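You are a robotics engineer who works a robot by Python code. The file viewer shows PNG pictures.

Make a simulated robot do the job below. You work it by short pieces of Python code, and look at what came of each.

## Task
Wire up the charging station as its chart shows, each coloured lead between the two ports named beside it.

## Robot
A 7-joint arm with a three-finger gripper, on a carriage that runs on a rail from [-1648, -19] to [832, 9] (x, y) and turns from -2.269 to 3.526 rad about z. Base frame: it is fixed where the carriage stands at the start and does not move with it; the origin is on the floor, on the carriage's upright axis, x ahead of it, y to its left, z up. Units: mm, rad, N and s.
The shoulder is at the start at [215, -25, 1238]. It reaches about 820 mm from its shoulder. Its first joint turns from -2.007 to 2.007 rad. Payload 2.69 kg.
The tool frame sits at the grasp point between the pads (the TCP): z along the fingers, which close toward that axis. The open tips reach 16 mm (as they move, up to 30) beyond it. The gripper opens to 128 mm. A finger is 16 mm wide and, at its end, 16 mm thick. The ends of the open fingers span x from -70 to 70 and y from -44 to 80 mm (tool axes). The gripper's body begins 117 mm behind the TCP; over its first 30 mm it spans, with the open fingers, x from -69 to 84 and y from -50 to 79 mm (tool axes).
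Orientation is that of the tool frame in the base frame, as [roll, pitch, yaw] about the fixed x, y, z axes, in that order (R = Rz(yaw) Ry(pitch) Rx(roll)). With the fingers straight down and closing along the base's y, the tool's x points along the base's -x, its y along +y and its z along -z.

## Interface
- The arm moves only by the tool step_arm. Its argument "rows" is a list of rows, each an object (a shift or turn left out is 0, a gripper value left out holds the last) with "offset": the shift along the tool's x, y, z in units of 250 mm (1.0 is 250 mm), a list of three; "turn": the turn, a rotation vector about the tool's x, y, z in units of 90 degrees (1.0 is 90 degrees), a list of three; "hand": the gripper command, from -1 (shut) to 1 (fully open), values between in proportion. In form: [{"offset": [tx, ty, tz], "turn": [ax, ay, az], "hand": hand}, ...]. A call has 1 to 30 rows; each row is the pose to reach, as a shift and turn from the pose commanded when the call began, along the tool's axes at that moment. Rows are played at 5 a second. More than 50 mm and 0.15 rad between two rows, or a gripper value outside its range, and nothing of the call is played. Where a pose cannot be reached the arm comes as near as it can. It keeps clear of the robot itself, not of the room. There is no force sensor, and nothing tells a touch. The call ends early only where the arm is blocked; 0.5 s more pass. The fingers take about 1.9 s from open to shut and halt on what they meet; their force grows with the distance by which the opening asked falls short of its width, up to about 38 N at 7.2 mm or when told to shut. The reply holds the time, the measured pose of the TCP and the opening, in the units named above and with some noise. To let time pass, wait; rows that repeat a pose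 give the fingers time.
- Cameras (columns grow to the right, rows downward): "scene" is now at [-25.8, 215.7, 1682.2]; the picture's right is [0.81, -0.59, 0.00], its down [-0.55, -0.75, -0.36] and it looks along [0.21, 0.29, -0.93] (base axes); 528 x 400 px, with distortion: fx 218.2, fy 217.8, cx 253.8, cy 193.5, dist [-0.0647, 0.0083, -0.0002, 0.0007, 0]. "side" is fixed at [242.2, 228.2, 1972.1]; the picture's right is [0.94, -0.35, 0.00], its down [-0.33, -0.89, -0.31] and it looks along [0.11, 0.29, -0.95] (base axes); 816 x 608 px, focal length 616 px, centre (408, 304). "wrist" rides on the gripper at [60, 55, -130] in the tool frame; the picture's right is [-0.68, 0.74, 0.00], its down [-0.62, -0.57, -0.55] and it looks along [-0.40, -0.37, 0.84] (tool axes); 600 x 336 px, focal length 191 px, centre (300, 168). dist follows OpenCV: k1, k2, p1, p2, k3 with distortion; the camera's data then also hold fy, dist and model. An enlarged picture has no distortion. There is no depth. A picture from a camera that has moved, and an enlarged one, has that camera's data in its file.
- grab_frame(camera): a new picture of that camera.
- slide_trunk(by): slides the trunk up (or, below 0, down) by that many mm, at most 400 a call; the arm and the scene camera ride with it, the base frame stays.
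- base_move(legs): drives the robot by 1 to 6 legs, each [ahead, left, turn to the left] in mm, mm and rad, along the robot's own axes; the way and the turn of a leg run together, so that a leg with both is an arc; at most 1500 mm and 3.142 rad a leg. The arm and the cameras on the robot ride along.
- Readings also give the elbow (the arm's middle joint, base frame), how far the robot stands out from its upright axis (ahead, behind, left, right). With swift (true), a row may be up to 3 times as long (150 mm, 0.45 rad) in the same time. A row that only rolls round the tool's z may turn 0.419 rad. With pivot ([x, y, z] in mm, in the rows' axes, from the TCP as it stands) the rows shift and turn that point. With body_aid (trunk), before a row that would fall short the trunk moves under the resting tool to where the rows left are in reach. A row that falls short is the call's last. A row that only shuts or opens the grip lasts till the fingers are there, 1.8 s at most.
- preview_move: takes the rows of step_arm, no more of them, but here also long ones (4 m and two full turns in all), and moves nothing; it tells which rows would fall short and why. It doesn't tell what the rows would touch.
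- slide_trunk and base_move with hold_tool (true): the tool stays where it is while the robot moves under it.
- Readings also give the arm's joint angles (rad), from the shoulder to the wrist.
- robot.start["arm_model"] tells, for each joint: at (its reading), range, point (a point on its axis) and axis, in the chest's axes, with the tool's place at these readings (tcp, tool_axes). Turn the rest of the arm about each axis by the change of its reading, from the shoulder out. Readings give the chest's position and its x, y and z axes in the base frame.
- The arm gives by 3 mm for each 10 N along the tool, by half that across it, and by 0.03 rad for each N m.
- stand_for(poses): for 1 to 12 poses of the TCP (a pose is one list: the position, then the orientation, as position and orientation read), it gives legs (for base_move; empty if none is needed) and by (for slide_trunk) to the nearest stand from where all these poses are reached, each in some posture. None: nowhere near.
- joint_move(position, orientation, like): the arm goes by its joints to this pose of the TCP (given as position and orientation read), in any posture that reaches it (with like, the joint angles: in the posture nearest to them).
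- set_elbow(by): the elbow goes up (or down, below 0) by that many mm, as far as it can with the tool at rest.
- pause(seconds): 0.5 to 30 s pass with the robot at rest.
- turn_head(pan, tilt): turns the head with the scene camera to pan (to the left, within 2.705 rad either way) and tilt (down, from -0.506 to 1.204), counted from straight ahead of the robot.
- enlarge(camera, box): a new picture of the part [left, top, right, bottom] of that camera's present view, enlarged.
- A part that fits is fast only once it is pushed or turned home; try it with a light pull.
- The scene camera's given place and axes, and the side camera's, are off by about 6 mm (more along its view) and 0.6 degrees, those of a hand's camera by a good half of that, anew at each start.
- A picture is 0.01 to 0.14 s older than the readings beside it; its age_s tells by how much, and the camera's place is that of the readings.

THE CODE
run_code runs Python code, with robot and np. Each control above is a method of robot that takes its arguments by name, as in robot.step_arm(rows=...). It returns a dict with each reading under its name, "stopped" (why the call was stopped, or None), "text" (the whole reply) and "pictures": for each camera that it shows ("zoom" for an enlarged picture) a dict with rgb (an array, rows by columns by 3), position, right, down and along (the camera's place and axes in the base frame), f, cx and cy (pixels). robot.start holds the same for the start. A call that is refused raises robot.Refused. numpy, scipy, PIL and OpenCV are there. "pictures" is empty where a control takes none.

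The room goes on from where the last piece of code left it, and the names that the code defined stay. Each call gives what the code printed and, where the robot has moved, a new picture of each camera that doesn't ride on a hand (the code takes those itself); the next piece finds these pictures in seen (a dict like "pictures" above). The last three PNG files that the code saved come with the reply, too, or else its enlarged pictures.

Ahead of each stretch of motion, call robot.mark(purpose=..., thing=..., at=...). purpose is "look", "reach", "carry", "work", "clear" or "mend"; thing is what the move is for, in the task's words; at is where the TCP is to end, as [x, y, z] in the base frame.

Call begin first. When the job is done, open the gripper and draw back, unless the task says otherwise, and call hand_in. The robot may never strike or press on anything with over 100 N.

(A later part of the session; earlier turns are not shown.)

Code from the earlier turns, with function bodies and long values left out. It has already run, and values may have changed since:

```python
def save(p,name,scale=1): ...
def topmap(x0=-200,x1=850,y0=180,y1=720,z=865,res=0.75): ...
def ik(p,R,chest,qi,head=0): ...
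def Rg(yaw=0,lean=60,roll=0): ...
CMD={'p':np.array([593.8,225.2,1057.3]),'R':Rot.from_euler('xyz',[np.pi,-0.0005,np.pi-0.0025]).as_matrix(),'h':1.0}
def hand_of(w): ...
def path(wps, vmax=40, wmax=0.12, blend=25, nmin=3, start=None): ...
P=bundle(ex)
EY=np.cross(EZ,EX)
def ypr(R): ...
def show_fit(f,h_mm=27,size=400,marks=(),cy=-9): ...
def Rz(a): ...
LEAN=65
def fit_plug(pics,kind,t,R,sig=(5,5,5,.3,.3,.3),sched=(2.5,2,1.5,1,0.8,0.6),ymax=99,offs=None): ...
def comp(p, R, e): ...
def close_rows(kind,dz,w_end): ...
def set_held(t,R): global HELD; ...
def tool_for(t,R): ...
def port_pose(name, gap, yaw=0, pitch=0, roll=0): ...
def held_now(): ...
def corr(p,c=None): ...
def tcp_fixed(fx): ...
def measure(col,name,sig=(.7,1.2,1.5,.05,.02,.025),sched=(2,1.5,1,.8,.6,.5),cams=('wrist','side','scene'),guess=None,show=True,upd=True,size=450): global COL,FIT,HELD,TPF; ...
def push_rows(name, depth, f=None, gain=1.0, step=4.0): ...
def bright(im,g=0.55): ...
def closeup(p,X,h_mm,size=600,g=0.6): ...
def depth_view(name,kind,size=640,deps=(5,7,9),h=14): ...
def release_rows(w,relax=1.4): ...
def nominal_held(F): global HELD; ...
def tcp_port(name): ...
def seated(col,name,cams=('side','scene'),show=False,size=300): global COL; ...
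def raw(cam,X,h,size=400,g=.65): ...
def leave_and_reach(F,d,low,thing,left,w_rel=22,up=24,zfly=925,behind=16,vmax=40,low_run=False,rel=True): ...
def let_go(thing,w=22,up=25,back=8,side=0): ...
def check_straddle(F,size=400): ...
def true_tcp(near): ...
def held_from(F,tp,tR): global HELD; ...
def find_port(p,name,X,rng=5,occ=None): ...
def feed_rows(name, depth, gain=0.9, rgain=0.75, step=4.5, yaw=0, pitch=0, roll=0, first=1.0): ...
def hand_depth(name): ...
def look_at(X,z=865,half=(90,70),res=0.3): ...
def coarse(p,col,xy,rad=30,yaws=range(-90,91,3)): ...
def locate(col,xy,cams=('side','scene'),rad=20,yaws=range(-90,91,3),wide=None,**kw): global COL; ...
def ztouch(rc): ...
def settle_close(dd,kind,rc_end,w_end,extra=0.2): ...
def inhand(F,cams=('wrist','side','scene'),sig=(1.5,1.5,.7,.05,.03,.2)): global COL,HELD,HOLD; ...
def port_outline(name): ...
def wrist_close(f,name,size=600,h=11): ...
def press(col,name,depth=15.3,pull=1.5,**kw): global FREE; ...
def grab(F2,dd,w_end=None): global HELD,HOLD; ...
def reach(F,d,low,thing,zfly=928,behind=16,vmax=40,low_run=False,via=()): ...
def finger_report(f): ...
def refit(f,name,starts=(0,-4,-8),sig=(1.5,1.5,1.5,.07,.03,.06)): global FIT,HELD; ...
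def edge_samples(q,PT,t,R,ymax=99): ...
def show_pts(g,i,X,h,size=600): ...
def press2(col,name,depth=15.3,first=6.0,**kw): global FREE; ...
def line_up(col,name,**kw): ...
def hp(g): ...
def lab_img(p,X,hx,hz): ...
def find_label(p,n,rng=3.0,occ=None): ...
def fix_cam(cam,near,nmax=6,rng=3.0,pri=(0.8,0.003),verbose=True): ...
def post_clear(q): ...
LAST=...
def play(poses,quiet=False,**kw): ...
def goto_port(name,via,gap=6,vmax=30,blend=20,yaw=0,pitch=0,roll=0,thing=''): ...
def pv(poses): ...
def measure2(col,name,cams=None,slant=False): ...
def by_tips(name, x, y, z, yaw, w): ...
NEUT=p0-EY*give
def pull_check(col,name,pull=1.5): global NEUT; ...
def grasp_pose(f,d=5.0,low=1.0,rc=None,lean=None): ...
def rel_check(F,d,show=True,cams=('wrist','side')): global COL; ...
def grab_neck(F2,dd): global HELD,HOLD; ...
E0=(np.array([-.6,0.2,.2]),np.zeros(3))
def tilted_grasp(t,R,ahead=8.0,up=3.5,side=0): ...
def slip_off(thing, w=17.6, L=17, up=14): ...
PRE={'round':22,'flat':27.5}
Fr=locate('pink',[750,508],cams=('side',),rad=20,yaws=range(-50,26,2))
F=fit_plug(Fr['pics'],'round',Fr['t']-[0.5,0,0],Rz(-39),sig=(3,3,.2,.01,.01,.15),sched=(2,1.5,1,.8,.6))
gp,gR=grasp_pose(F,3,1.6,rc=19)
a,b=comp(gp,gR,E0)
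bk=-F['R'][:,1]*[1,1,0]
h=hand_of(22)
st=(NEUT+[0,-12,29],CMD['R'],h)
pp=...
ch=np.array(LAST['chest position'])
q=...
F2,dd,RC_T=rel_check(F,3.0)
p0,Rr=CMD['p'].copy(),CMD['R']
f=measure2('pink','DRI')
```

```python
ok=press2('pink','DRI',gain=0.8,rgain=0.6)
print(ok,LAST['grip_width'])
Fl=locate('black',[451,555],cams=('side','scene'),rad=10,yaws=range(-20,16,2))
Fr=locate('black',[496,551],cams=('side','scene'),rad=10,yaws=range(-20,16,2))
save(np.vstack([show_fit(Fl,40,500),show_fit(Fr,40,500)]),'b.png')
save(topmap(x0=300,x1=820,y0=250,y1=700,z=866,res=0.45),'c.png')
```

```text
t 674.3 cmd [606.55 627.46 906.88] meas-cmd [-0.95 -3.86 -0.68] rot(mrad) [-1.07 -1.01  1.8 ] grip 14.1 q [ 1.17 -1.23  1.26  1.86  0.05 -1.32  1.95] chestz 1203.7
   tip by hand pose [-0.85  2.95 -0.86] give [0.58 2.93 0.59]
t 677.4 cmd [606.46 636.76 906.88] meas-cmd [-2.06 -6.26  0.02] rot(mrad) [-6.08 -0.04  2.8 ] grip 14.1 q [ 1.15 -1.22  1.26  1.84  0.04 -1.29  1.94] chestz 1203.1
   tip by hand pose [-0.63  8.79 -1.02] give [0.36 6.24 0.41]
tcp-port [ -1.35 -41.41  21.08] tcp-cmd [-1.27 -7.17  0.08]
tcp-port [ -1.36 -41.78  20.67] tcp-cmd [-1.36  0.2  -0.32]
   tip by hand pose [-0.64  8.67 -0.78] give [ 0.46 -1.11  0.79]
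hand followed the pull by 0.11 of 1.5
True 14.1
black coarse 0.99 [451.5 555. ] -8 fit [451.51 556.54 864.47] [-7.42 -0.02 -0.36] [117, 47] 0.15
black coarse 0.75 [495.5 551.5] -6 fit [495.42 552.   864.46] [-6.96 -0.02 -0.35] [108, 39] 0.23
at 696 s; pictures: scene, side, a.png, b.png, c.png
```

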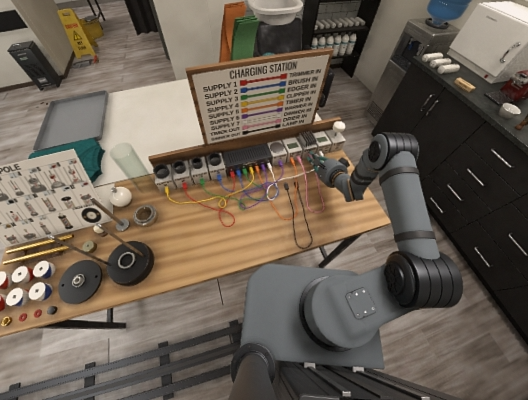

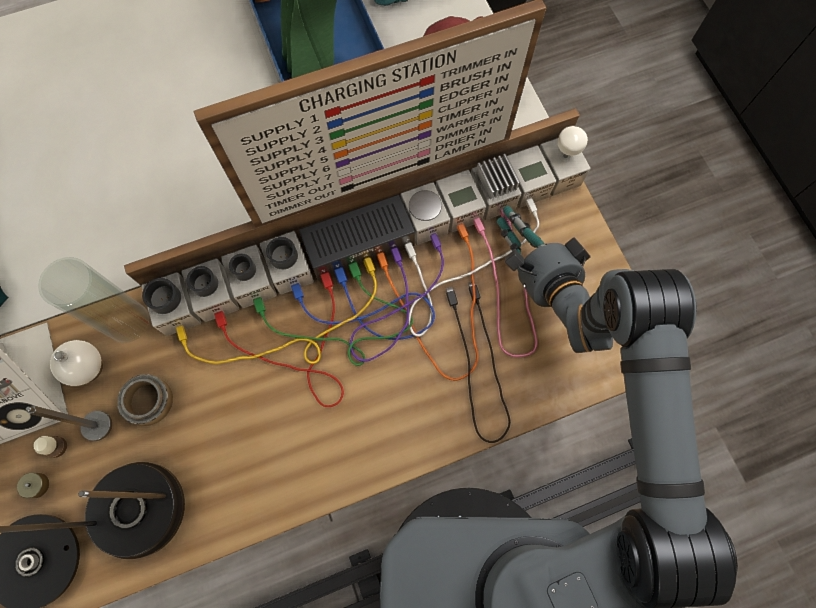

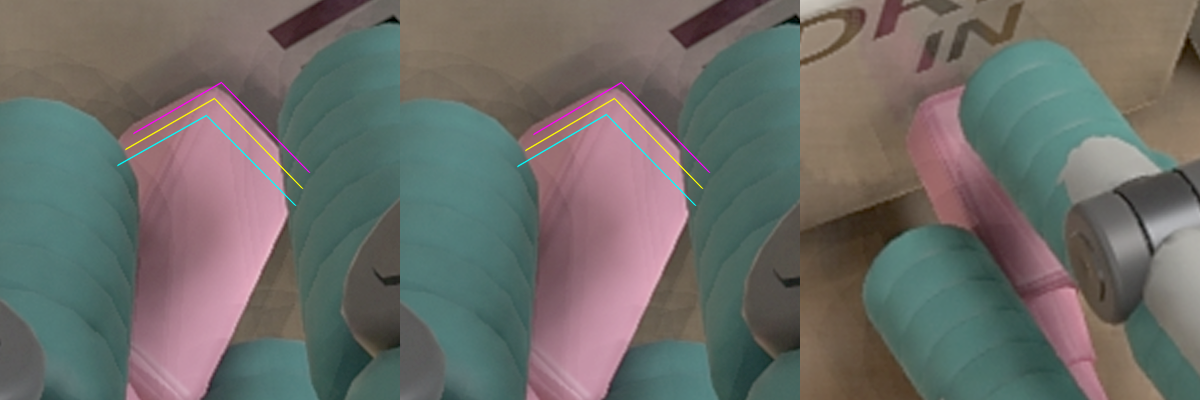

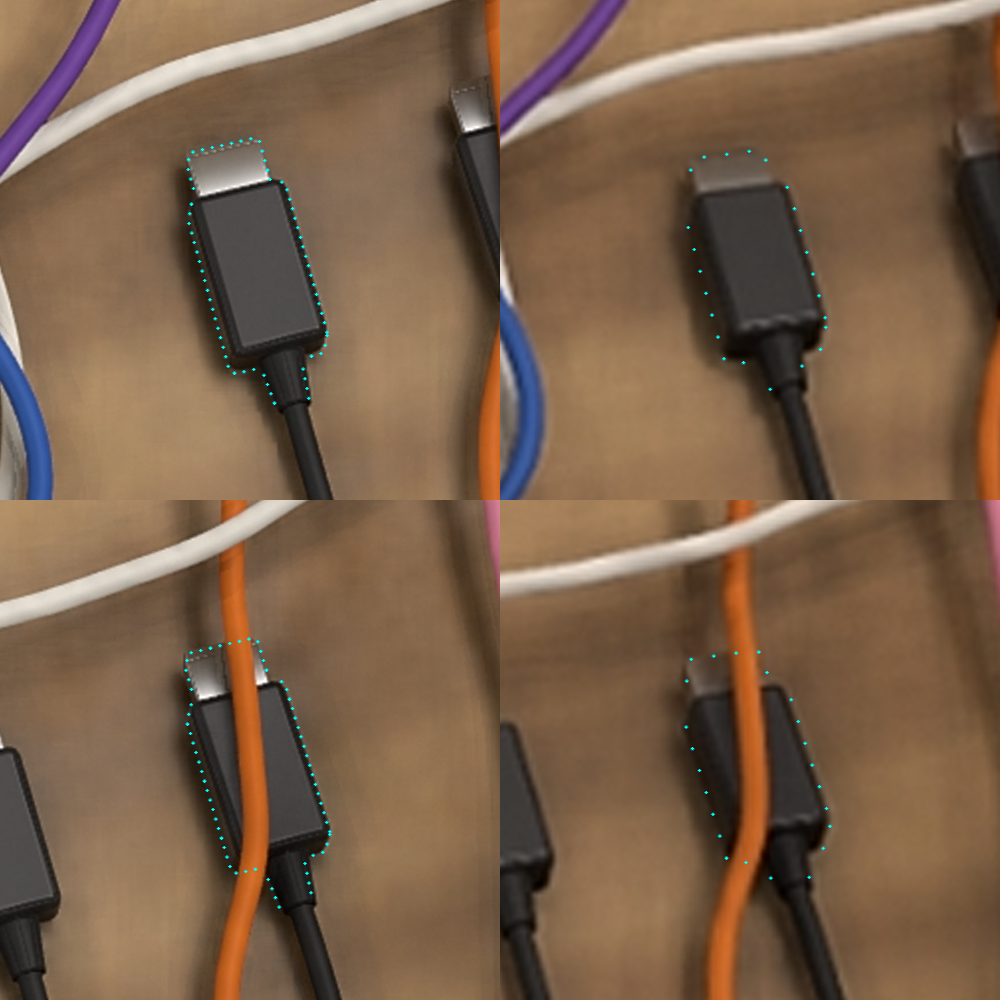

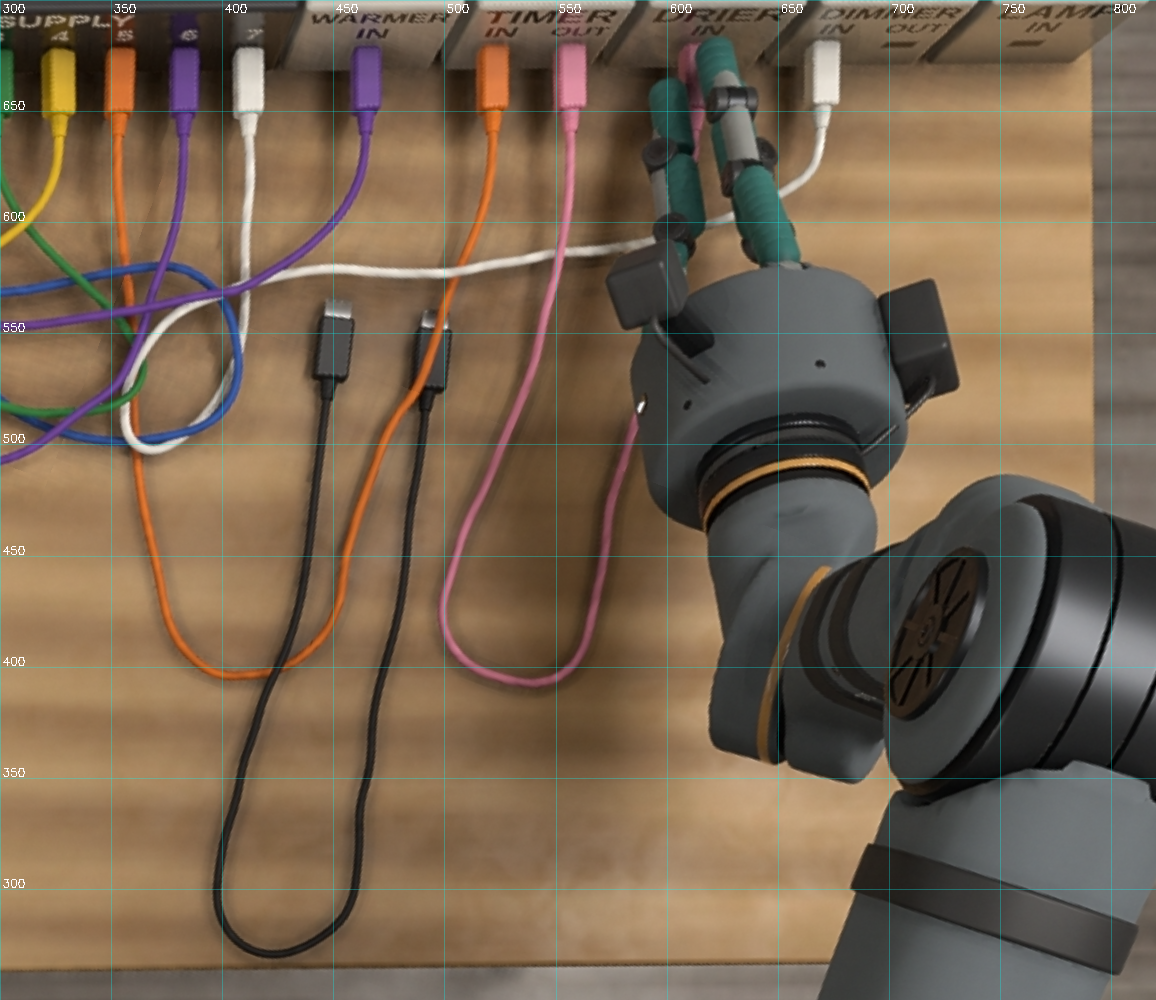

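```python
let_go('pink lead, second plug',w=21,up=29,back=12);HOLD=None
F=Fr;F['col']='black'
def gpose(d,side,w,low):
    gp,gR=grasp_pose(F,d,low,rc=w/2+8);a,b=comp(gp+F['R'][:,0]*side,gR,E0);return a,b,hand_of(w)
a,b,h=gpose(2.5,0,27.5,1.6)
s0=gpose(-36,2.5,14,2.0);s1=gpose(-24,1.5,19,1.8);s2=gpose(-11,0,27,1.6)
robot.mark(purpose='reach',thing='black lead, first plug',at=(a+E0).tolist())
pp=path([(np.array([560,545,945.]),Rg(-4,LEAN),hand_of(16)),(s0[0]+[0,-2,32],b,s0[2]),(s0[0]+[0,0,1],b,s0[2])],vmax=36,blend=12)
pp+=[s0,s1,s2,gpose(-3,0,27.5,1.6),(a,b,h)]
r=play(pp)
F2,dd,RC_T=rel_check(F,2.5)
save(np.hstack([raw('wrist',F['t']-EY*20,50),raw('side',F['t']-EY*20,50),seated('pink','DRI',cams=('side',),size=400)]),'b.png')
```

```text
t 701.0 cmd [491.02 510.9  890.55] meas-cmd [-1.92 -1.   -0.15] rot(mrad) [ 2.62 -4.35  0.96] grip 26.6 q [ 1.44 -2.    1.31  2.18  0.83 -1.77  2.22] chestz 1197.7
plug [495.96 553.24 864.46] moved [0.55 1.25 0.  ] -7.9 [96] 0.06 | shift wanted [ 1.29  2.05 -2.45] hand yaw err -0.8 | tcp-cmd [-1.98 -0.52  0.85]
pink DRI front face - port [-0.06 -0.84 -0.02] ypr [-0.85  0.27 10.26] [82] 0.08
at 701 s; pictures: scene, side, a.png, b.png
```

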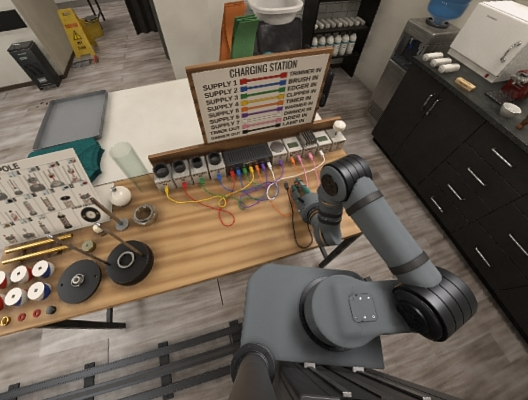

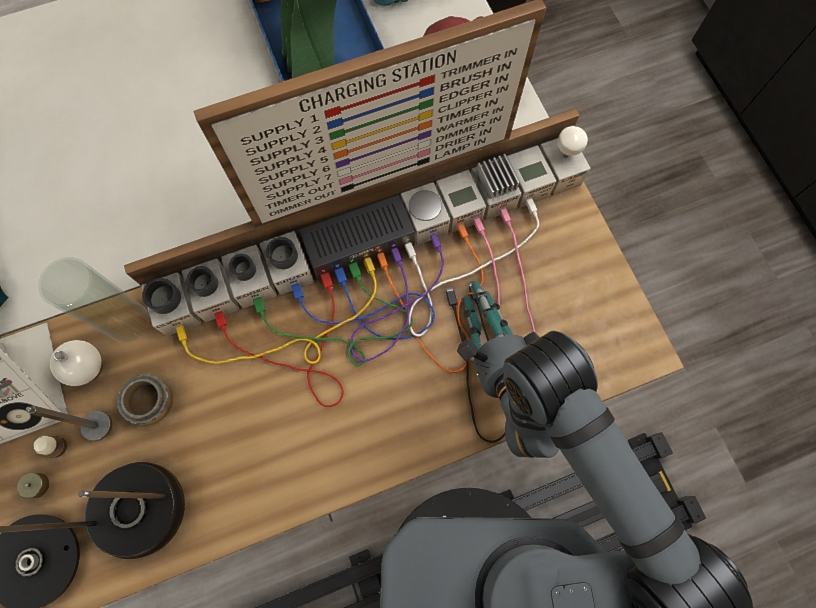

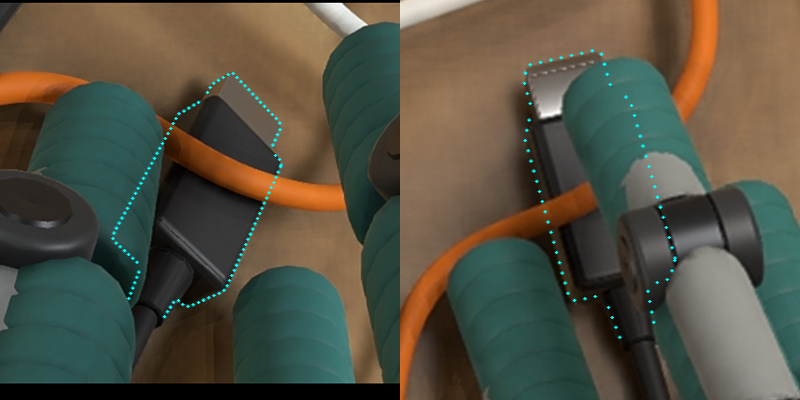

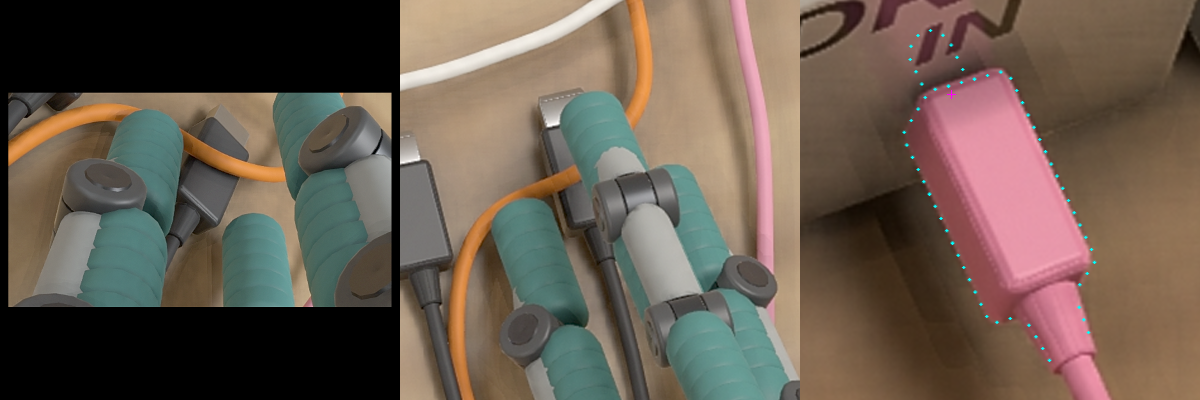

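```python
grab(F2,dd*[.7,.65,.8])
print(LAST['grip_width'])
assert 18<LAST['grip_width']<20.2
p0,Rr=CMD['p'].copy(),CMD['R'];bk=-F2['R'][:,1]*[1,1,0]
gp,gR=tool_for(*port_pose('LAMP',6.5));a,b=comp(gp,gR,E0);h=CMD['h']
via=lambda a,b:[(p0+bk*30+[0,0,2.5],Rr),(p0+bk*37+[6,0,42],Rr),(np.array([600,520,962.]),b),(np.array([735,575,950.]),b),(a-EY*12+[0,0,12],b)]
r=goto_port('LAMP',via,gap=6.5,blend=14,vmax=30,thing='black lead, first plug')
print(LAST['grip_width'])
f=measure2('black','LAMP');finger_report(f)
save(topmap(x0=300,x1=820,y0=250,y1=700,z=866,res=0.6),'c.png')
```

```text
t 702.1 cmd [491.92 512.24 886.86] meas-cmd [-2.02  1.56 -0.56] rot(mrad) [ 4.97 -1.61  2.95] grip 19.0 q [ 1.44 -1.99  1.32  2.16  0.82 -1.76  2.21] chestz 1198.5
held [-0.3  -3.78 48.01]
19.0
t 706.8 cmd [752.97 614.73 909.43] meas-cmd [-0.97 -2.03 -0.73] rot(mrad) [1.12 1.01 2.09] grip 19.0 q [ 1.13 -0.8   1.29  1.58 -0.53 -1.1   2.09] chestz 1198.3
19.0
wrist fix [ 0.31 -0.95 -0.03 -0.52  0.49 -1.07] [('LAMP', 0.96), ('lamp*', 0.81), ('DOUT', 0.97), ('dout*', 0.98), ('din*', 0.92)] res/sigma 1.5
tip-port (x,y,z) [ 0.58 -8.87  2.34] ypr [-1.73  0.92  0.57] [118, 42] 0.17 | in hand [-0.99 -2.87 46.9 ] [-1.84  0.72  0.61] | tcp-cmd [-0.91 -1.63  0.95]
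0 tip-port [ 0.95 -8.62  1.4 ] ypr [-2.19 -0.6   0.53] [106, 43] 0.118
-3 tip-port [ 0.97 -8.55  1.28] ypr [-2.15 -0.81  0.37] [113, 43] 0.09
in hand [-1.32 -3.45 47.52] [-2.26 -1.02  0.41]
   left finger end from rear face centre [-15.74   7.76   2.44]
   right finger end from rear face centre [14.55  8.96  2.68]
   upper finger end from rear face centre [-1.21 19.02 26.54]
at 712 s; pictures: scene, side, a.png, c.png
```

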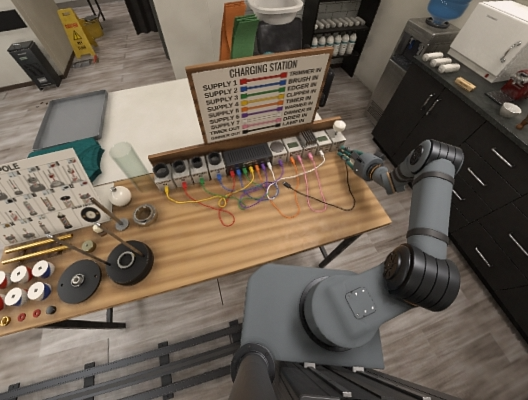

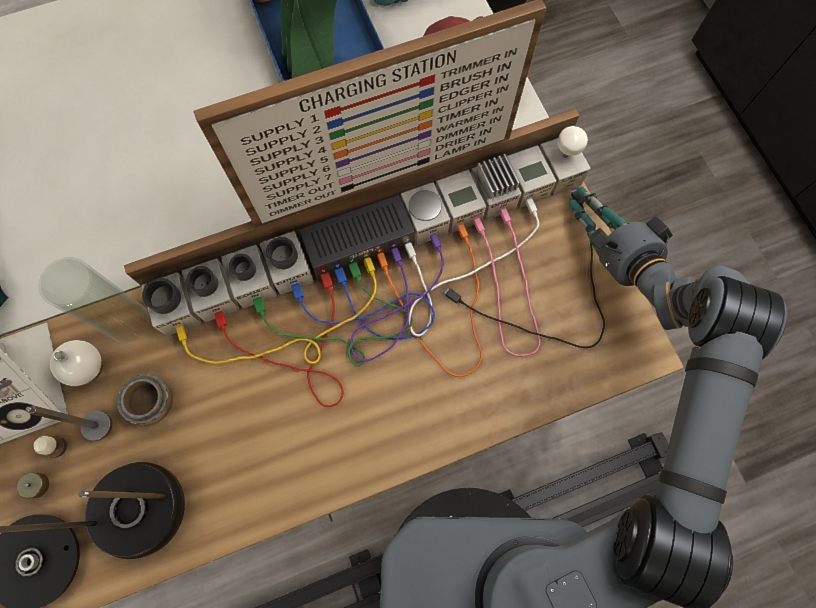

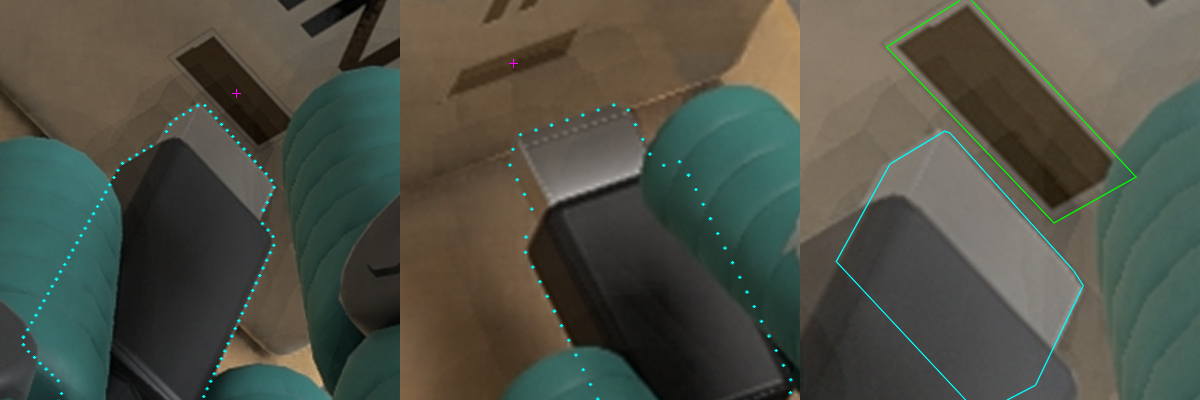

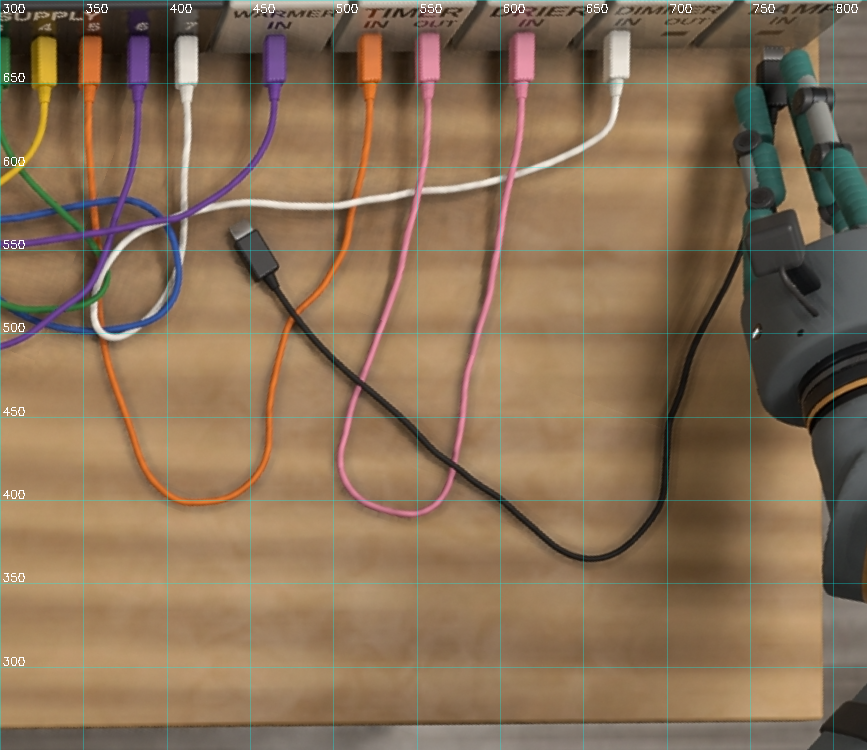

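```python
f=measure('black','LAMP',show=False,cams=('wrist','side','scene'),sig=(1,1.5,1.5,.06,.02,.04),sched=(1.5,1,.8,.6,.5))
f=refit(f,'LAMP',starts=(0,-3),sig=(1,1.5,1.5,.06,.015,.04))
save(np.hstack([show_pts(f,i,f['t']+EY*4,16,450) for i in range(3)]),'a.png')
```

```text
wrist fix [ 0.31 -0.84 -0.13 -0.6   0.28 -0.66] [('LAMP', 0.96), ('lamp*', 0.8), ('DOUT', 0.97), ('dout*', 0.98), ('din*', 0.92)] res/sigma 1.5
tip-port (x,y,z) [ 0.9  -8.52  1.26] ypr [-2.25 -0.63 -0.13] [113, 42, 19] 0.09 | in hand [-1.24 -3.43 47.43] [-2.38 -0.83 -0.08] | tcp-cmd [-0.9  -1.52  0.85]
0 tip-port [ 0.9  -8.53  1.28] ypr [-2.27 -0.66 -0.29] [111, 42, 19] 0.088
-3 tip-port [ 0.88 -8.5   1.23] ypr [-2.18 -0.75 -0.29] [114, 42, 19] 0.087
in hand [-1.23 -3.44 47.45] [-2.31 -0.95 -0.24]
at 718 s; pictures: a.png
```

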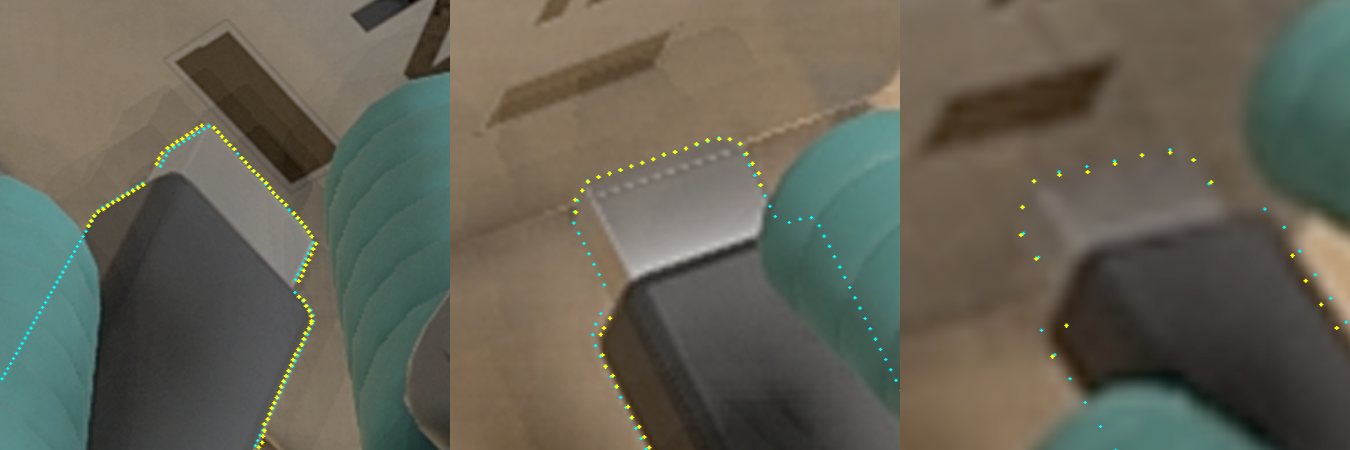

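```python
ok=press2('black','LAMP',gain=0.9,rgain=0.6)
print(ok,LAST['grip_width'])
Fl=locate('black',[446,561],cams=('side','scene'),rad=10,yaws=range(15,50,2),tilt=.04,zs=.6)
save(show_fit(Fl,45,500),'b.png')
```

```text
t 718.9 cmd [753.26 629.04 907.93] meas-cmd [-0.26 -2.44  0.37] rot(mrad) [-1.78 -1.88 -0.75] grip 19.0 q [ 1.1  -0.76  1.32  1.51 -0.58 -1.08  2.12] chestz 1198.8
   tip by hand pose [ 0.68  3.4  -1.39] give [-0.47  2.46  1.21]
t 721.1 cmd [753.18 638.34 907.93] meas-cmd [-0.48 -7.64 -0.43] rot(mrad) [-7.84 -0.08 -0.73] grip 19.0 q [ 1.08 -0.75  1.32  1.49 -0.6  -1.06  2.14] chestz 1199.0
   tip by hand pose [ 0.67  9.41 -1.58] give [-0.51  5.65  1.19]
tcp-port [  0.27 -41.19  21.69] tcp-cmd [-0.39 -7.18 -0.33]
tcp-port [  0.16 -41.87  22.09] tcp-cmd [-0.57 -0.7   0.07]
   tip by hand pose [ 0.71  8.92 -0.94] give [-0.35 -0.92  0.76]
hand followed the pull by 0.49 of 1.5
True 19.0
black coarse 1.0 [448.  557.5] 31 fit [446.76 559.22 864.  ] [30.74 -0.02 -1.8 ] [114, 52] 0.19
at 731 s; pictures: scene, side, a.png, b.png
```

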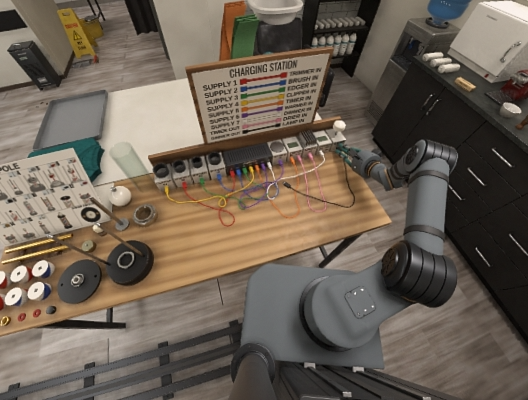

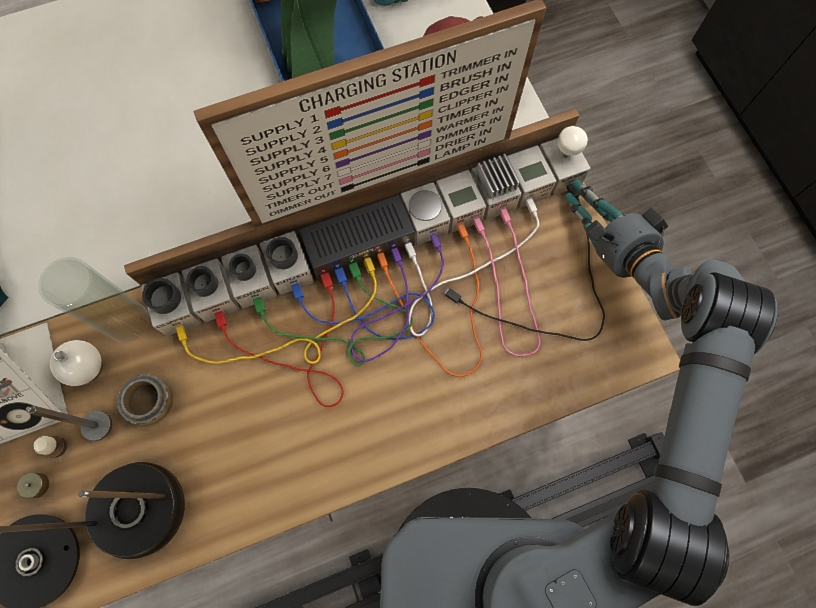

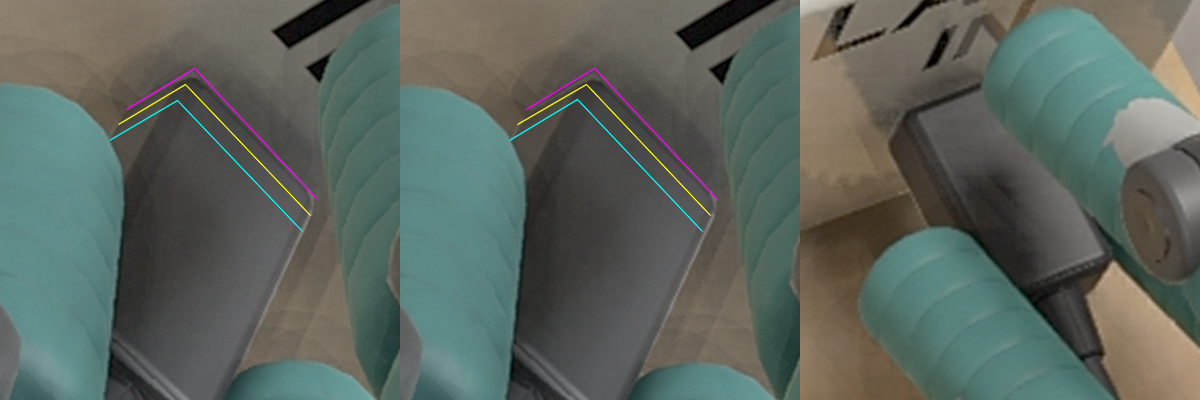

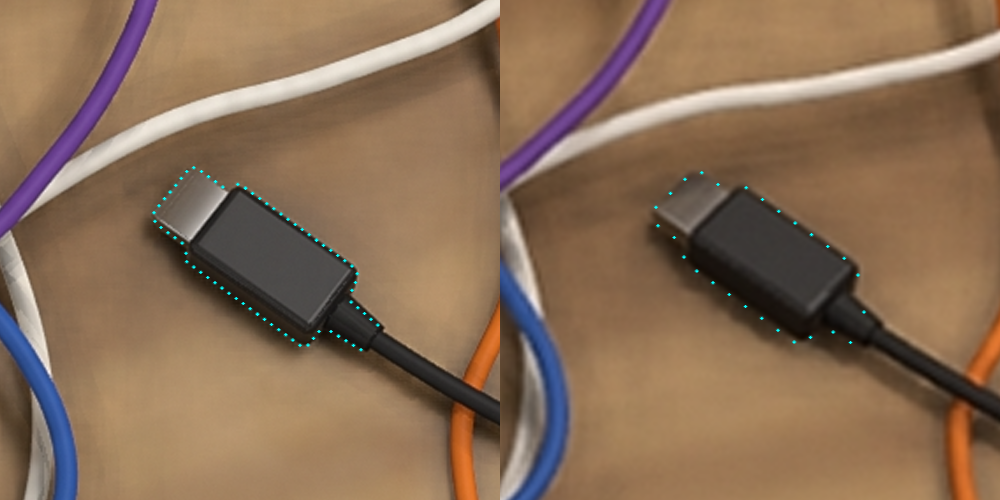

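```python
g=measure('black','LAMP',cams=('wrist','side','scene'),upd=False,sched=(2,1.5,1,.8,.6),guess=port_pose('LAMP',-8.7),sig=(.5,1.5,.5,.04,.03,.04),show=False)
save(np.hstack([show_pts(g,i,g['t']-EY*4,14,450) for i in range(3)]),'a.png')
save(np.hstack([raw('side',P['LAMP']-EY*4,16),raw('scene',P['LAMP']-EY*4,16),raw('side',P['EDG']-EY*4,16)]),'b.png')
```

```text
wrist fix [-0.67 -1.81 -0.13 -0.4  -1.09  1.33] [('DOUT', 0.97), ('dout*', 0.97), ('din*', 0.91)] res/sigma 1.3
tip-port (x,y,z) [-0.04  9.02 -0.07] ypr [0.53 0.85 0.58] [65, 16, 9] 0.07 | in hand [-0.78 -2.91 47.37] [-0.76  0.51  0.74] | tcp-cmd [-0.58 -0.66  0.18]
at 739 s; pictures: a.png, b.png
```

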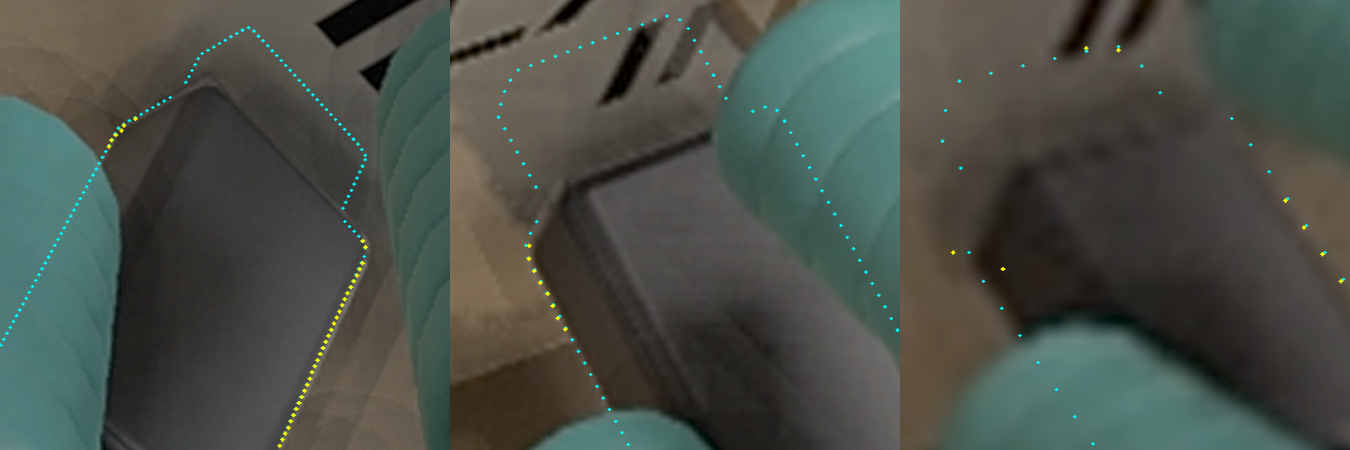

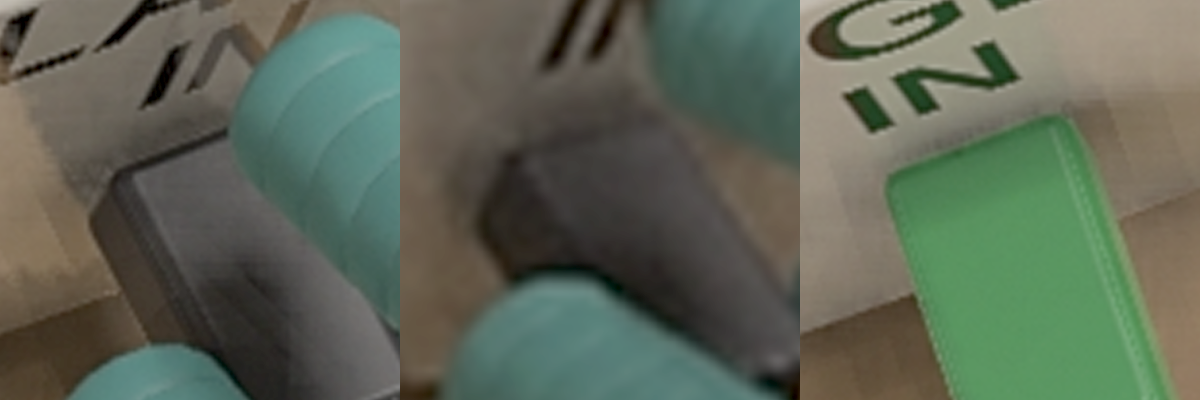

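```python
let_go('black lead, first plug',w=26,up=29,back=12);HOLD=None
F=locate('black',Fl['t'][:2],cams=('side','scene'),rad=2,yaws=range(29,34));print(F['t'])
r=reach(F,2.5,1.6,'black lead, second plug',zfly=932,behind=4,vmax=36,low_run=False,via=[(np.array([660,575,948.]),Rg(10,LEAN),hand_of(27.5))])
F2,dd,RC_T=rel_check(F,2.5)
save(seated('black','LAMP',cams=('side',),size=400),'b.png')
```

```text
black coarse 1.0 [448.26 557.22] 31 fit [446.62 559.   864.41] [30.85 -0.   -0.03] [109, 53] 0.18
[446.62 559.   864.41]
t 743.6 cmd [468.35 523.44 890.55] meas-cmd [-1.15  1.16 -1.55] rot(mrad) [ 3.71 -0.12 -3.86] grip 27.2 q [ 1.22 -1.24  1.3   2.08 -0.36 -1.54  1.83] chestz 1200.5
plug [446.34 559.44 864.41] moved [-0.29  0.44 -0.  ] 31.9 [130] 0.09 | shift wanted [ 0.18 -0.37 -0.89] hand yaw err 1.2 | tcp-cmd [-0.41  1.41 -0.58]
black LAMP front face - port [-0.08  0.12 -0.04] ypr [-0.62  0.35 -3.63] [69] 0.12
at 744 s; pictures: scene, side, a.png, b.png
```

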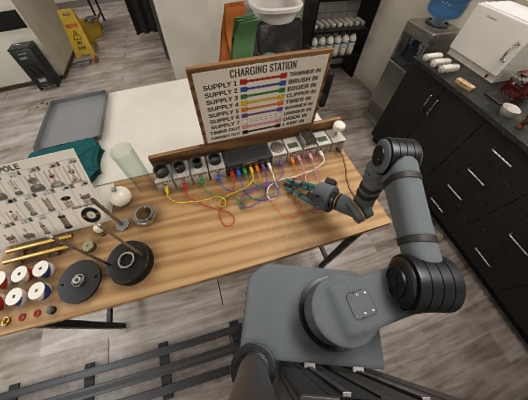

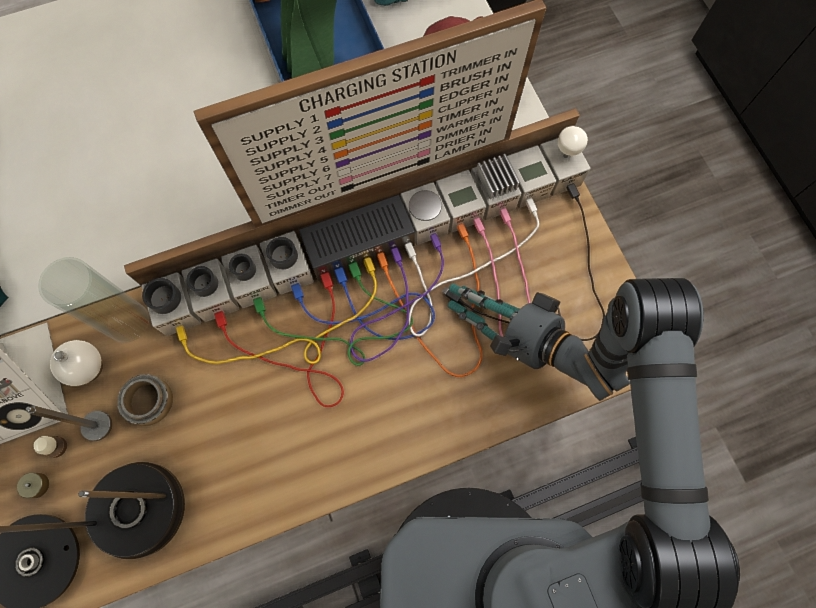

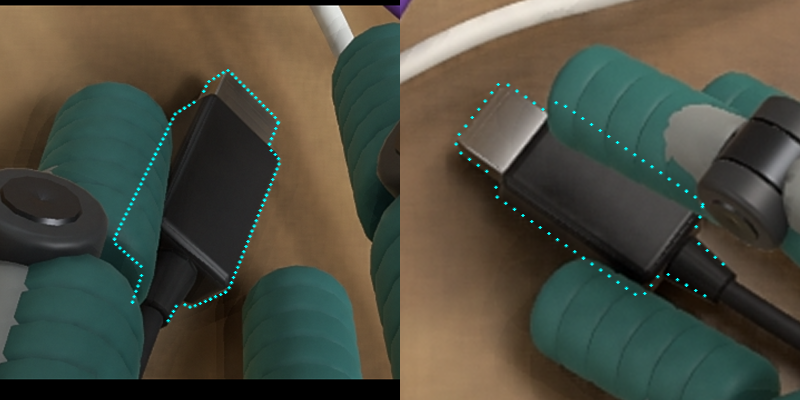

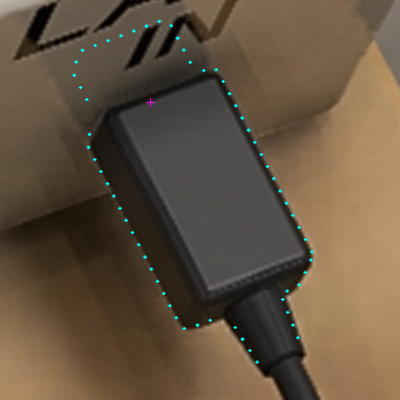

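```python
grab(F2,dd*[.6,.6,.9])
print(LAST['grip_width'])
assert 18<LAST['grip_width']<20.2
p0,Rr=CMD['p'].copy(),CMD['R']
r=goto_port('DOUT',lambda a,b:[(p0+[6,-6,42],Rr),(np.array([590,540,958.]),Rg(12,LEAN)),(np.array([685,578,948.]),b),(a-EY*12+[0,0,12],b)],gap=6.5,blend=18,vmax=32,thing='black lead, second plug')
print(LAST['grip_width'])
f=measure2('black','DOUT',cams=('wrist','side','scene'));finger_report(f)
```

```text
t 744.4 cmd [468.46 523.21 887.88] meas-cmd [-1.16  0.79 -1.08] rot(mrad) [ 4.92  1.77 -0.86] grip 19.0 q [ 1.22 -1.24  1.31  2.07 -0.36 -1.55  1.83] chestz 1200.5
held [-0.3  -4.13 46.99]
19.0
t 748.5 cmd [697.   615.31 909.3 ] meas-cmd [-0.8   1.19  0.4 ] rot(mrad) [0.13 0.   0.09] grip 19.0 q [ 1.14 -0.93  1.26  1.75 -0.29 -1.21  1.99] chestz 1199.2
19.0
wrist fix [-0.73  0.08  0.64  0.53  1.4  -0.6 ] [('DOUT', 0.92), ('dout*', 0.96), ('din*', 0.93), ('lamp*', 0.75), ('dri*', 0.95)] res/sigma 0.8
tip-port (x,y,z) [-0.97 -6.71  1.41] ypr [0.52 0.22 0.42] [111, 25, 19] 0.26 | in hand [-0.12 -2.89 46.55] [0.54 0.09 0.47] | tcp-cmd [-1.33 -0.19  0.18]
0 tip-port [-0.55 -6.55  0.13] ypr [-0.13 -2.15  0.33] [85, 24, 16] 0.197
-3 tip-port [-0.52 -6.33 -0.25] ypr [ 0.09 -2.5   0.22] [85, 24, 15] 0.162
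in hand [-0.5  -3.85 47.42] [ 0.11 -2.63  0.26]
   left finger end from rear face centre [-15.7    8.61   2.29]
   right finger end from rear face centre [14.61  8.55  2.43]
   upper finger end from rear face centre [-0.64 18.57 26.63]
at 752 s; pictures: scene, side, a.png
```

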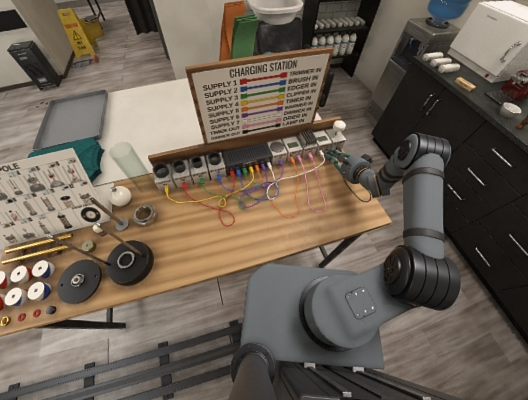

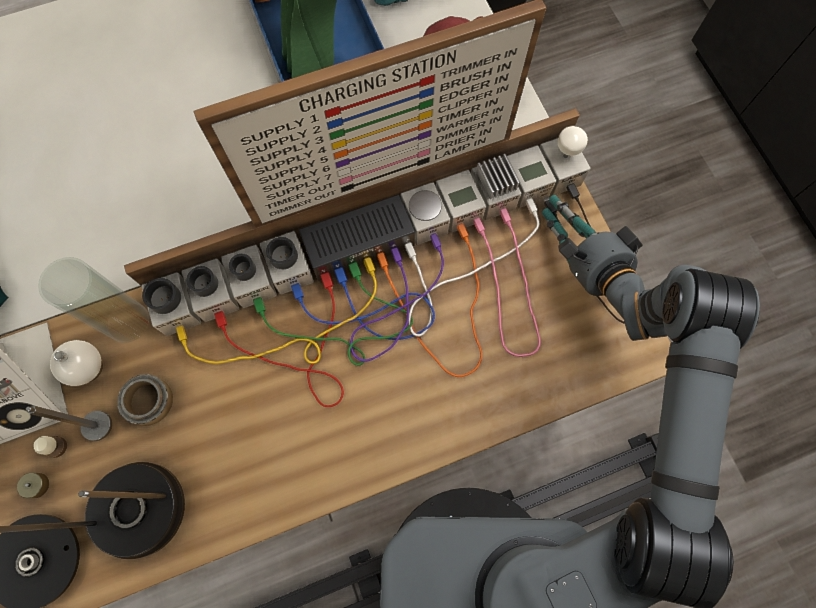

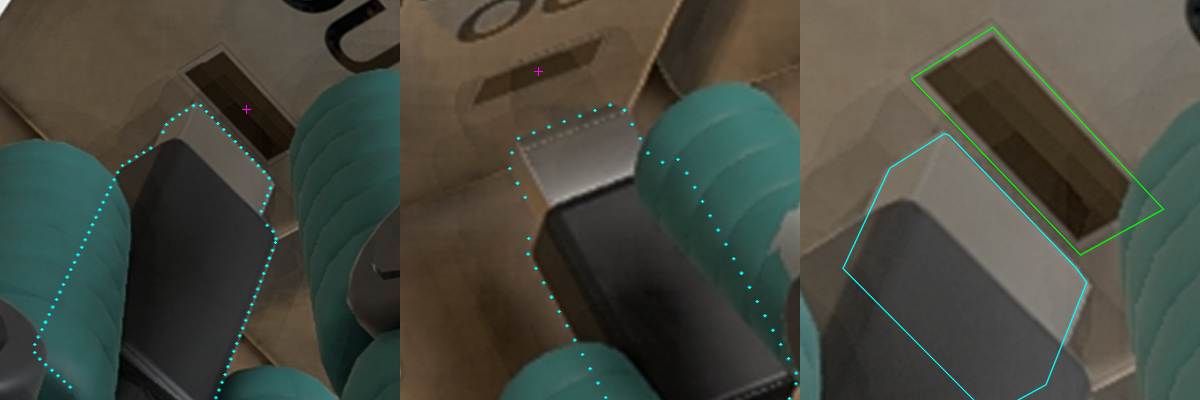

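```python
f=refit(f,'DOUT',starts=(0,-2,2),sig=(1,1.5,1.5,.06,.015,.04))
f=refit(f,'DOUT',starts=(0,),sig=(1,1.5,1.5,.06,.015,.04))
save(np.hstack([show_pts(f,i,f['t']+EY*2,17,450) for i in range(3)]),'a.png')
```

```text
0 tip-port [-0.46 -6.28 -0.37] ypr [ 0.08 -2.57  0.01] [87, 24, 15] 0.152
-2 tip-port [-0.49 -6.27 -0.39] ypr [ 0.09 -2.7   0.01] [87, 24, 16] 0.156
2 tip-port [-0.54 -6.35 -0.21] ypr [ 0.13 -2.4   0.03] [85, 24, 15] 0.155
in hand [-0.56 -3.92 47.51] [ 0.1  -2.7   0.05]
0 tip-port [-0.49 -6.25 -0.37] ypr [ 0.16 -2.53 -0.17] [88, 24, 15] 0.145
in hand [-0.54 -3.92 47.54] [ 0.18 -2.66 -0.12]
at 752 s; pictures: a.png
```

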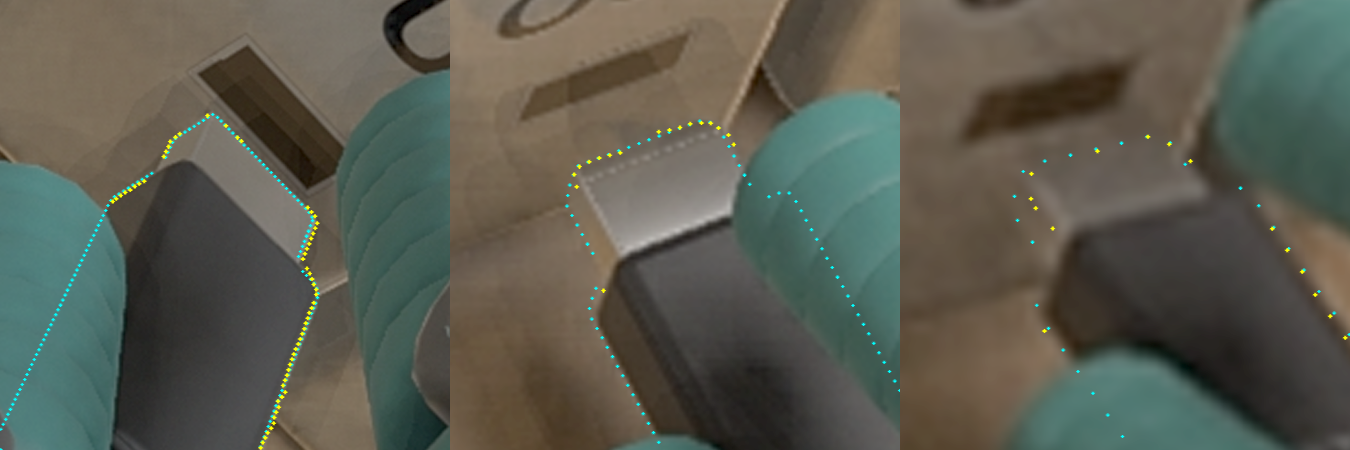

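```python
ok=press2('black','DOUT',gain=0.7,rgain=0.6)
print(ok,LAST['grip_width'])
```

```text
t 753.4 cmd [697.19 626.95 908.21] meas-cmd [-0.19 -2.45 -1.11] rot(mrad) [-3.33 -0.83  4.79] grip 19.0 q [ 1.12 -0.92  1.29  1.71 -0.29 -1.22  2.  ] chestz 1197.9
   tip by hand pose [ 0.08  3.61 -0.96] give [-0.43  2.28  0.59]
t 755.9 cmd [697.1  636.25 908.21] meas-cmd [-0.9  -4.65 -0.51] rot(mrad) [-6.35  1.14  1.8 ] grip 19.0 q [ 1.1  -0.91  1.29  1.69 -0.3  -1.2   2.  ] chestz 1197.8
   tip by hand pose [-0.03  9.78 -1.1 ] give [-0.3   5.36  0.64]
tcp-port [ -0.49 -41.15  21.86] tcp-cmd [-1.04 -5.54 -0.46]
tcp-port [ -0.76 -40.94  21.13] tcp-cmd [-1.37  1.53 -1.18]
   tip by hand pose [-0.06 10.11 -1.44] give [ 0.   -1.65  1.37]
hand followed the pull by -0.32 of 1.5
True 19.0
at 764 s; pictures: scene, side, a.png
```

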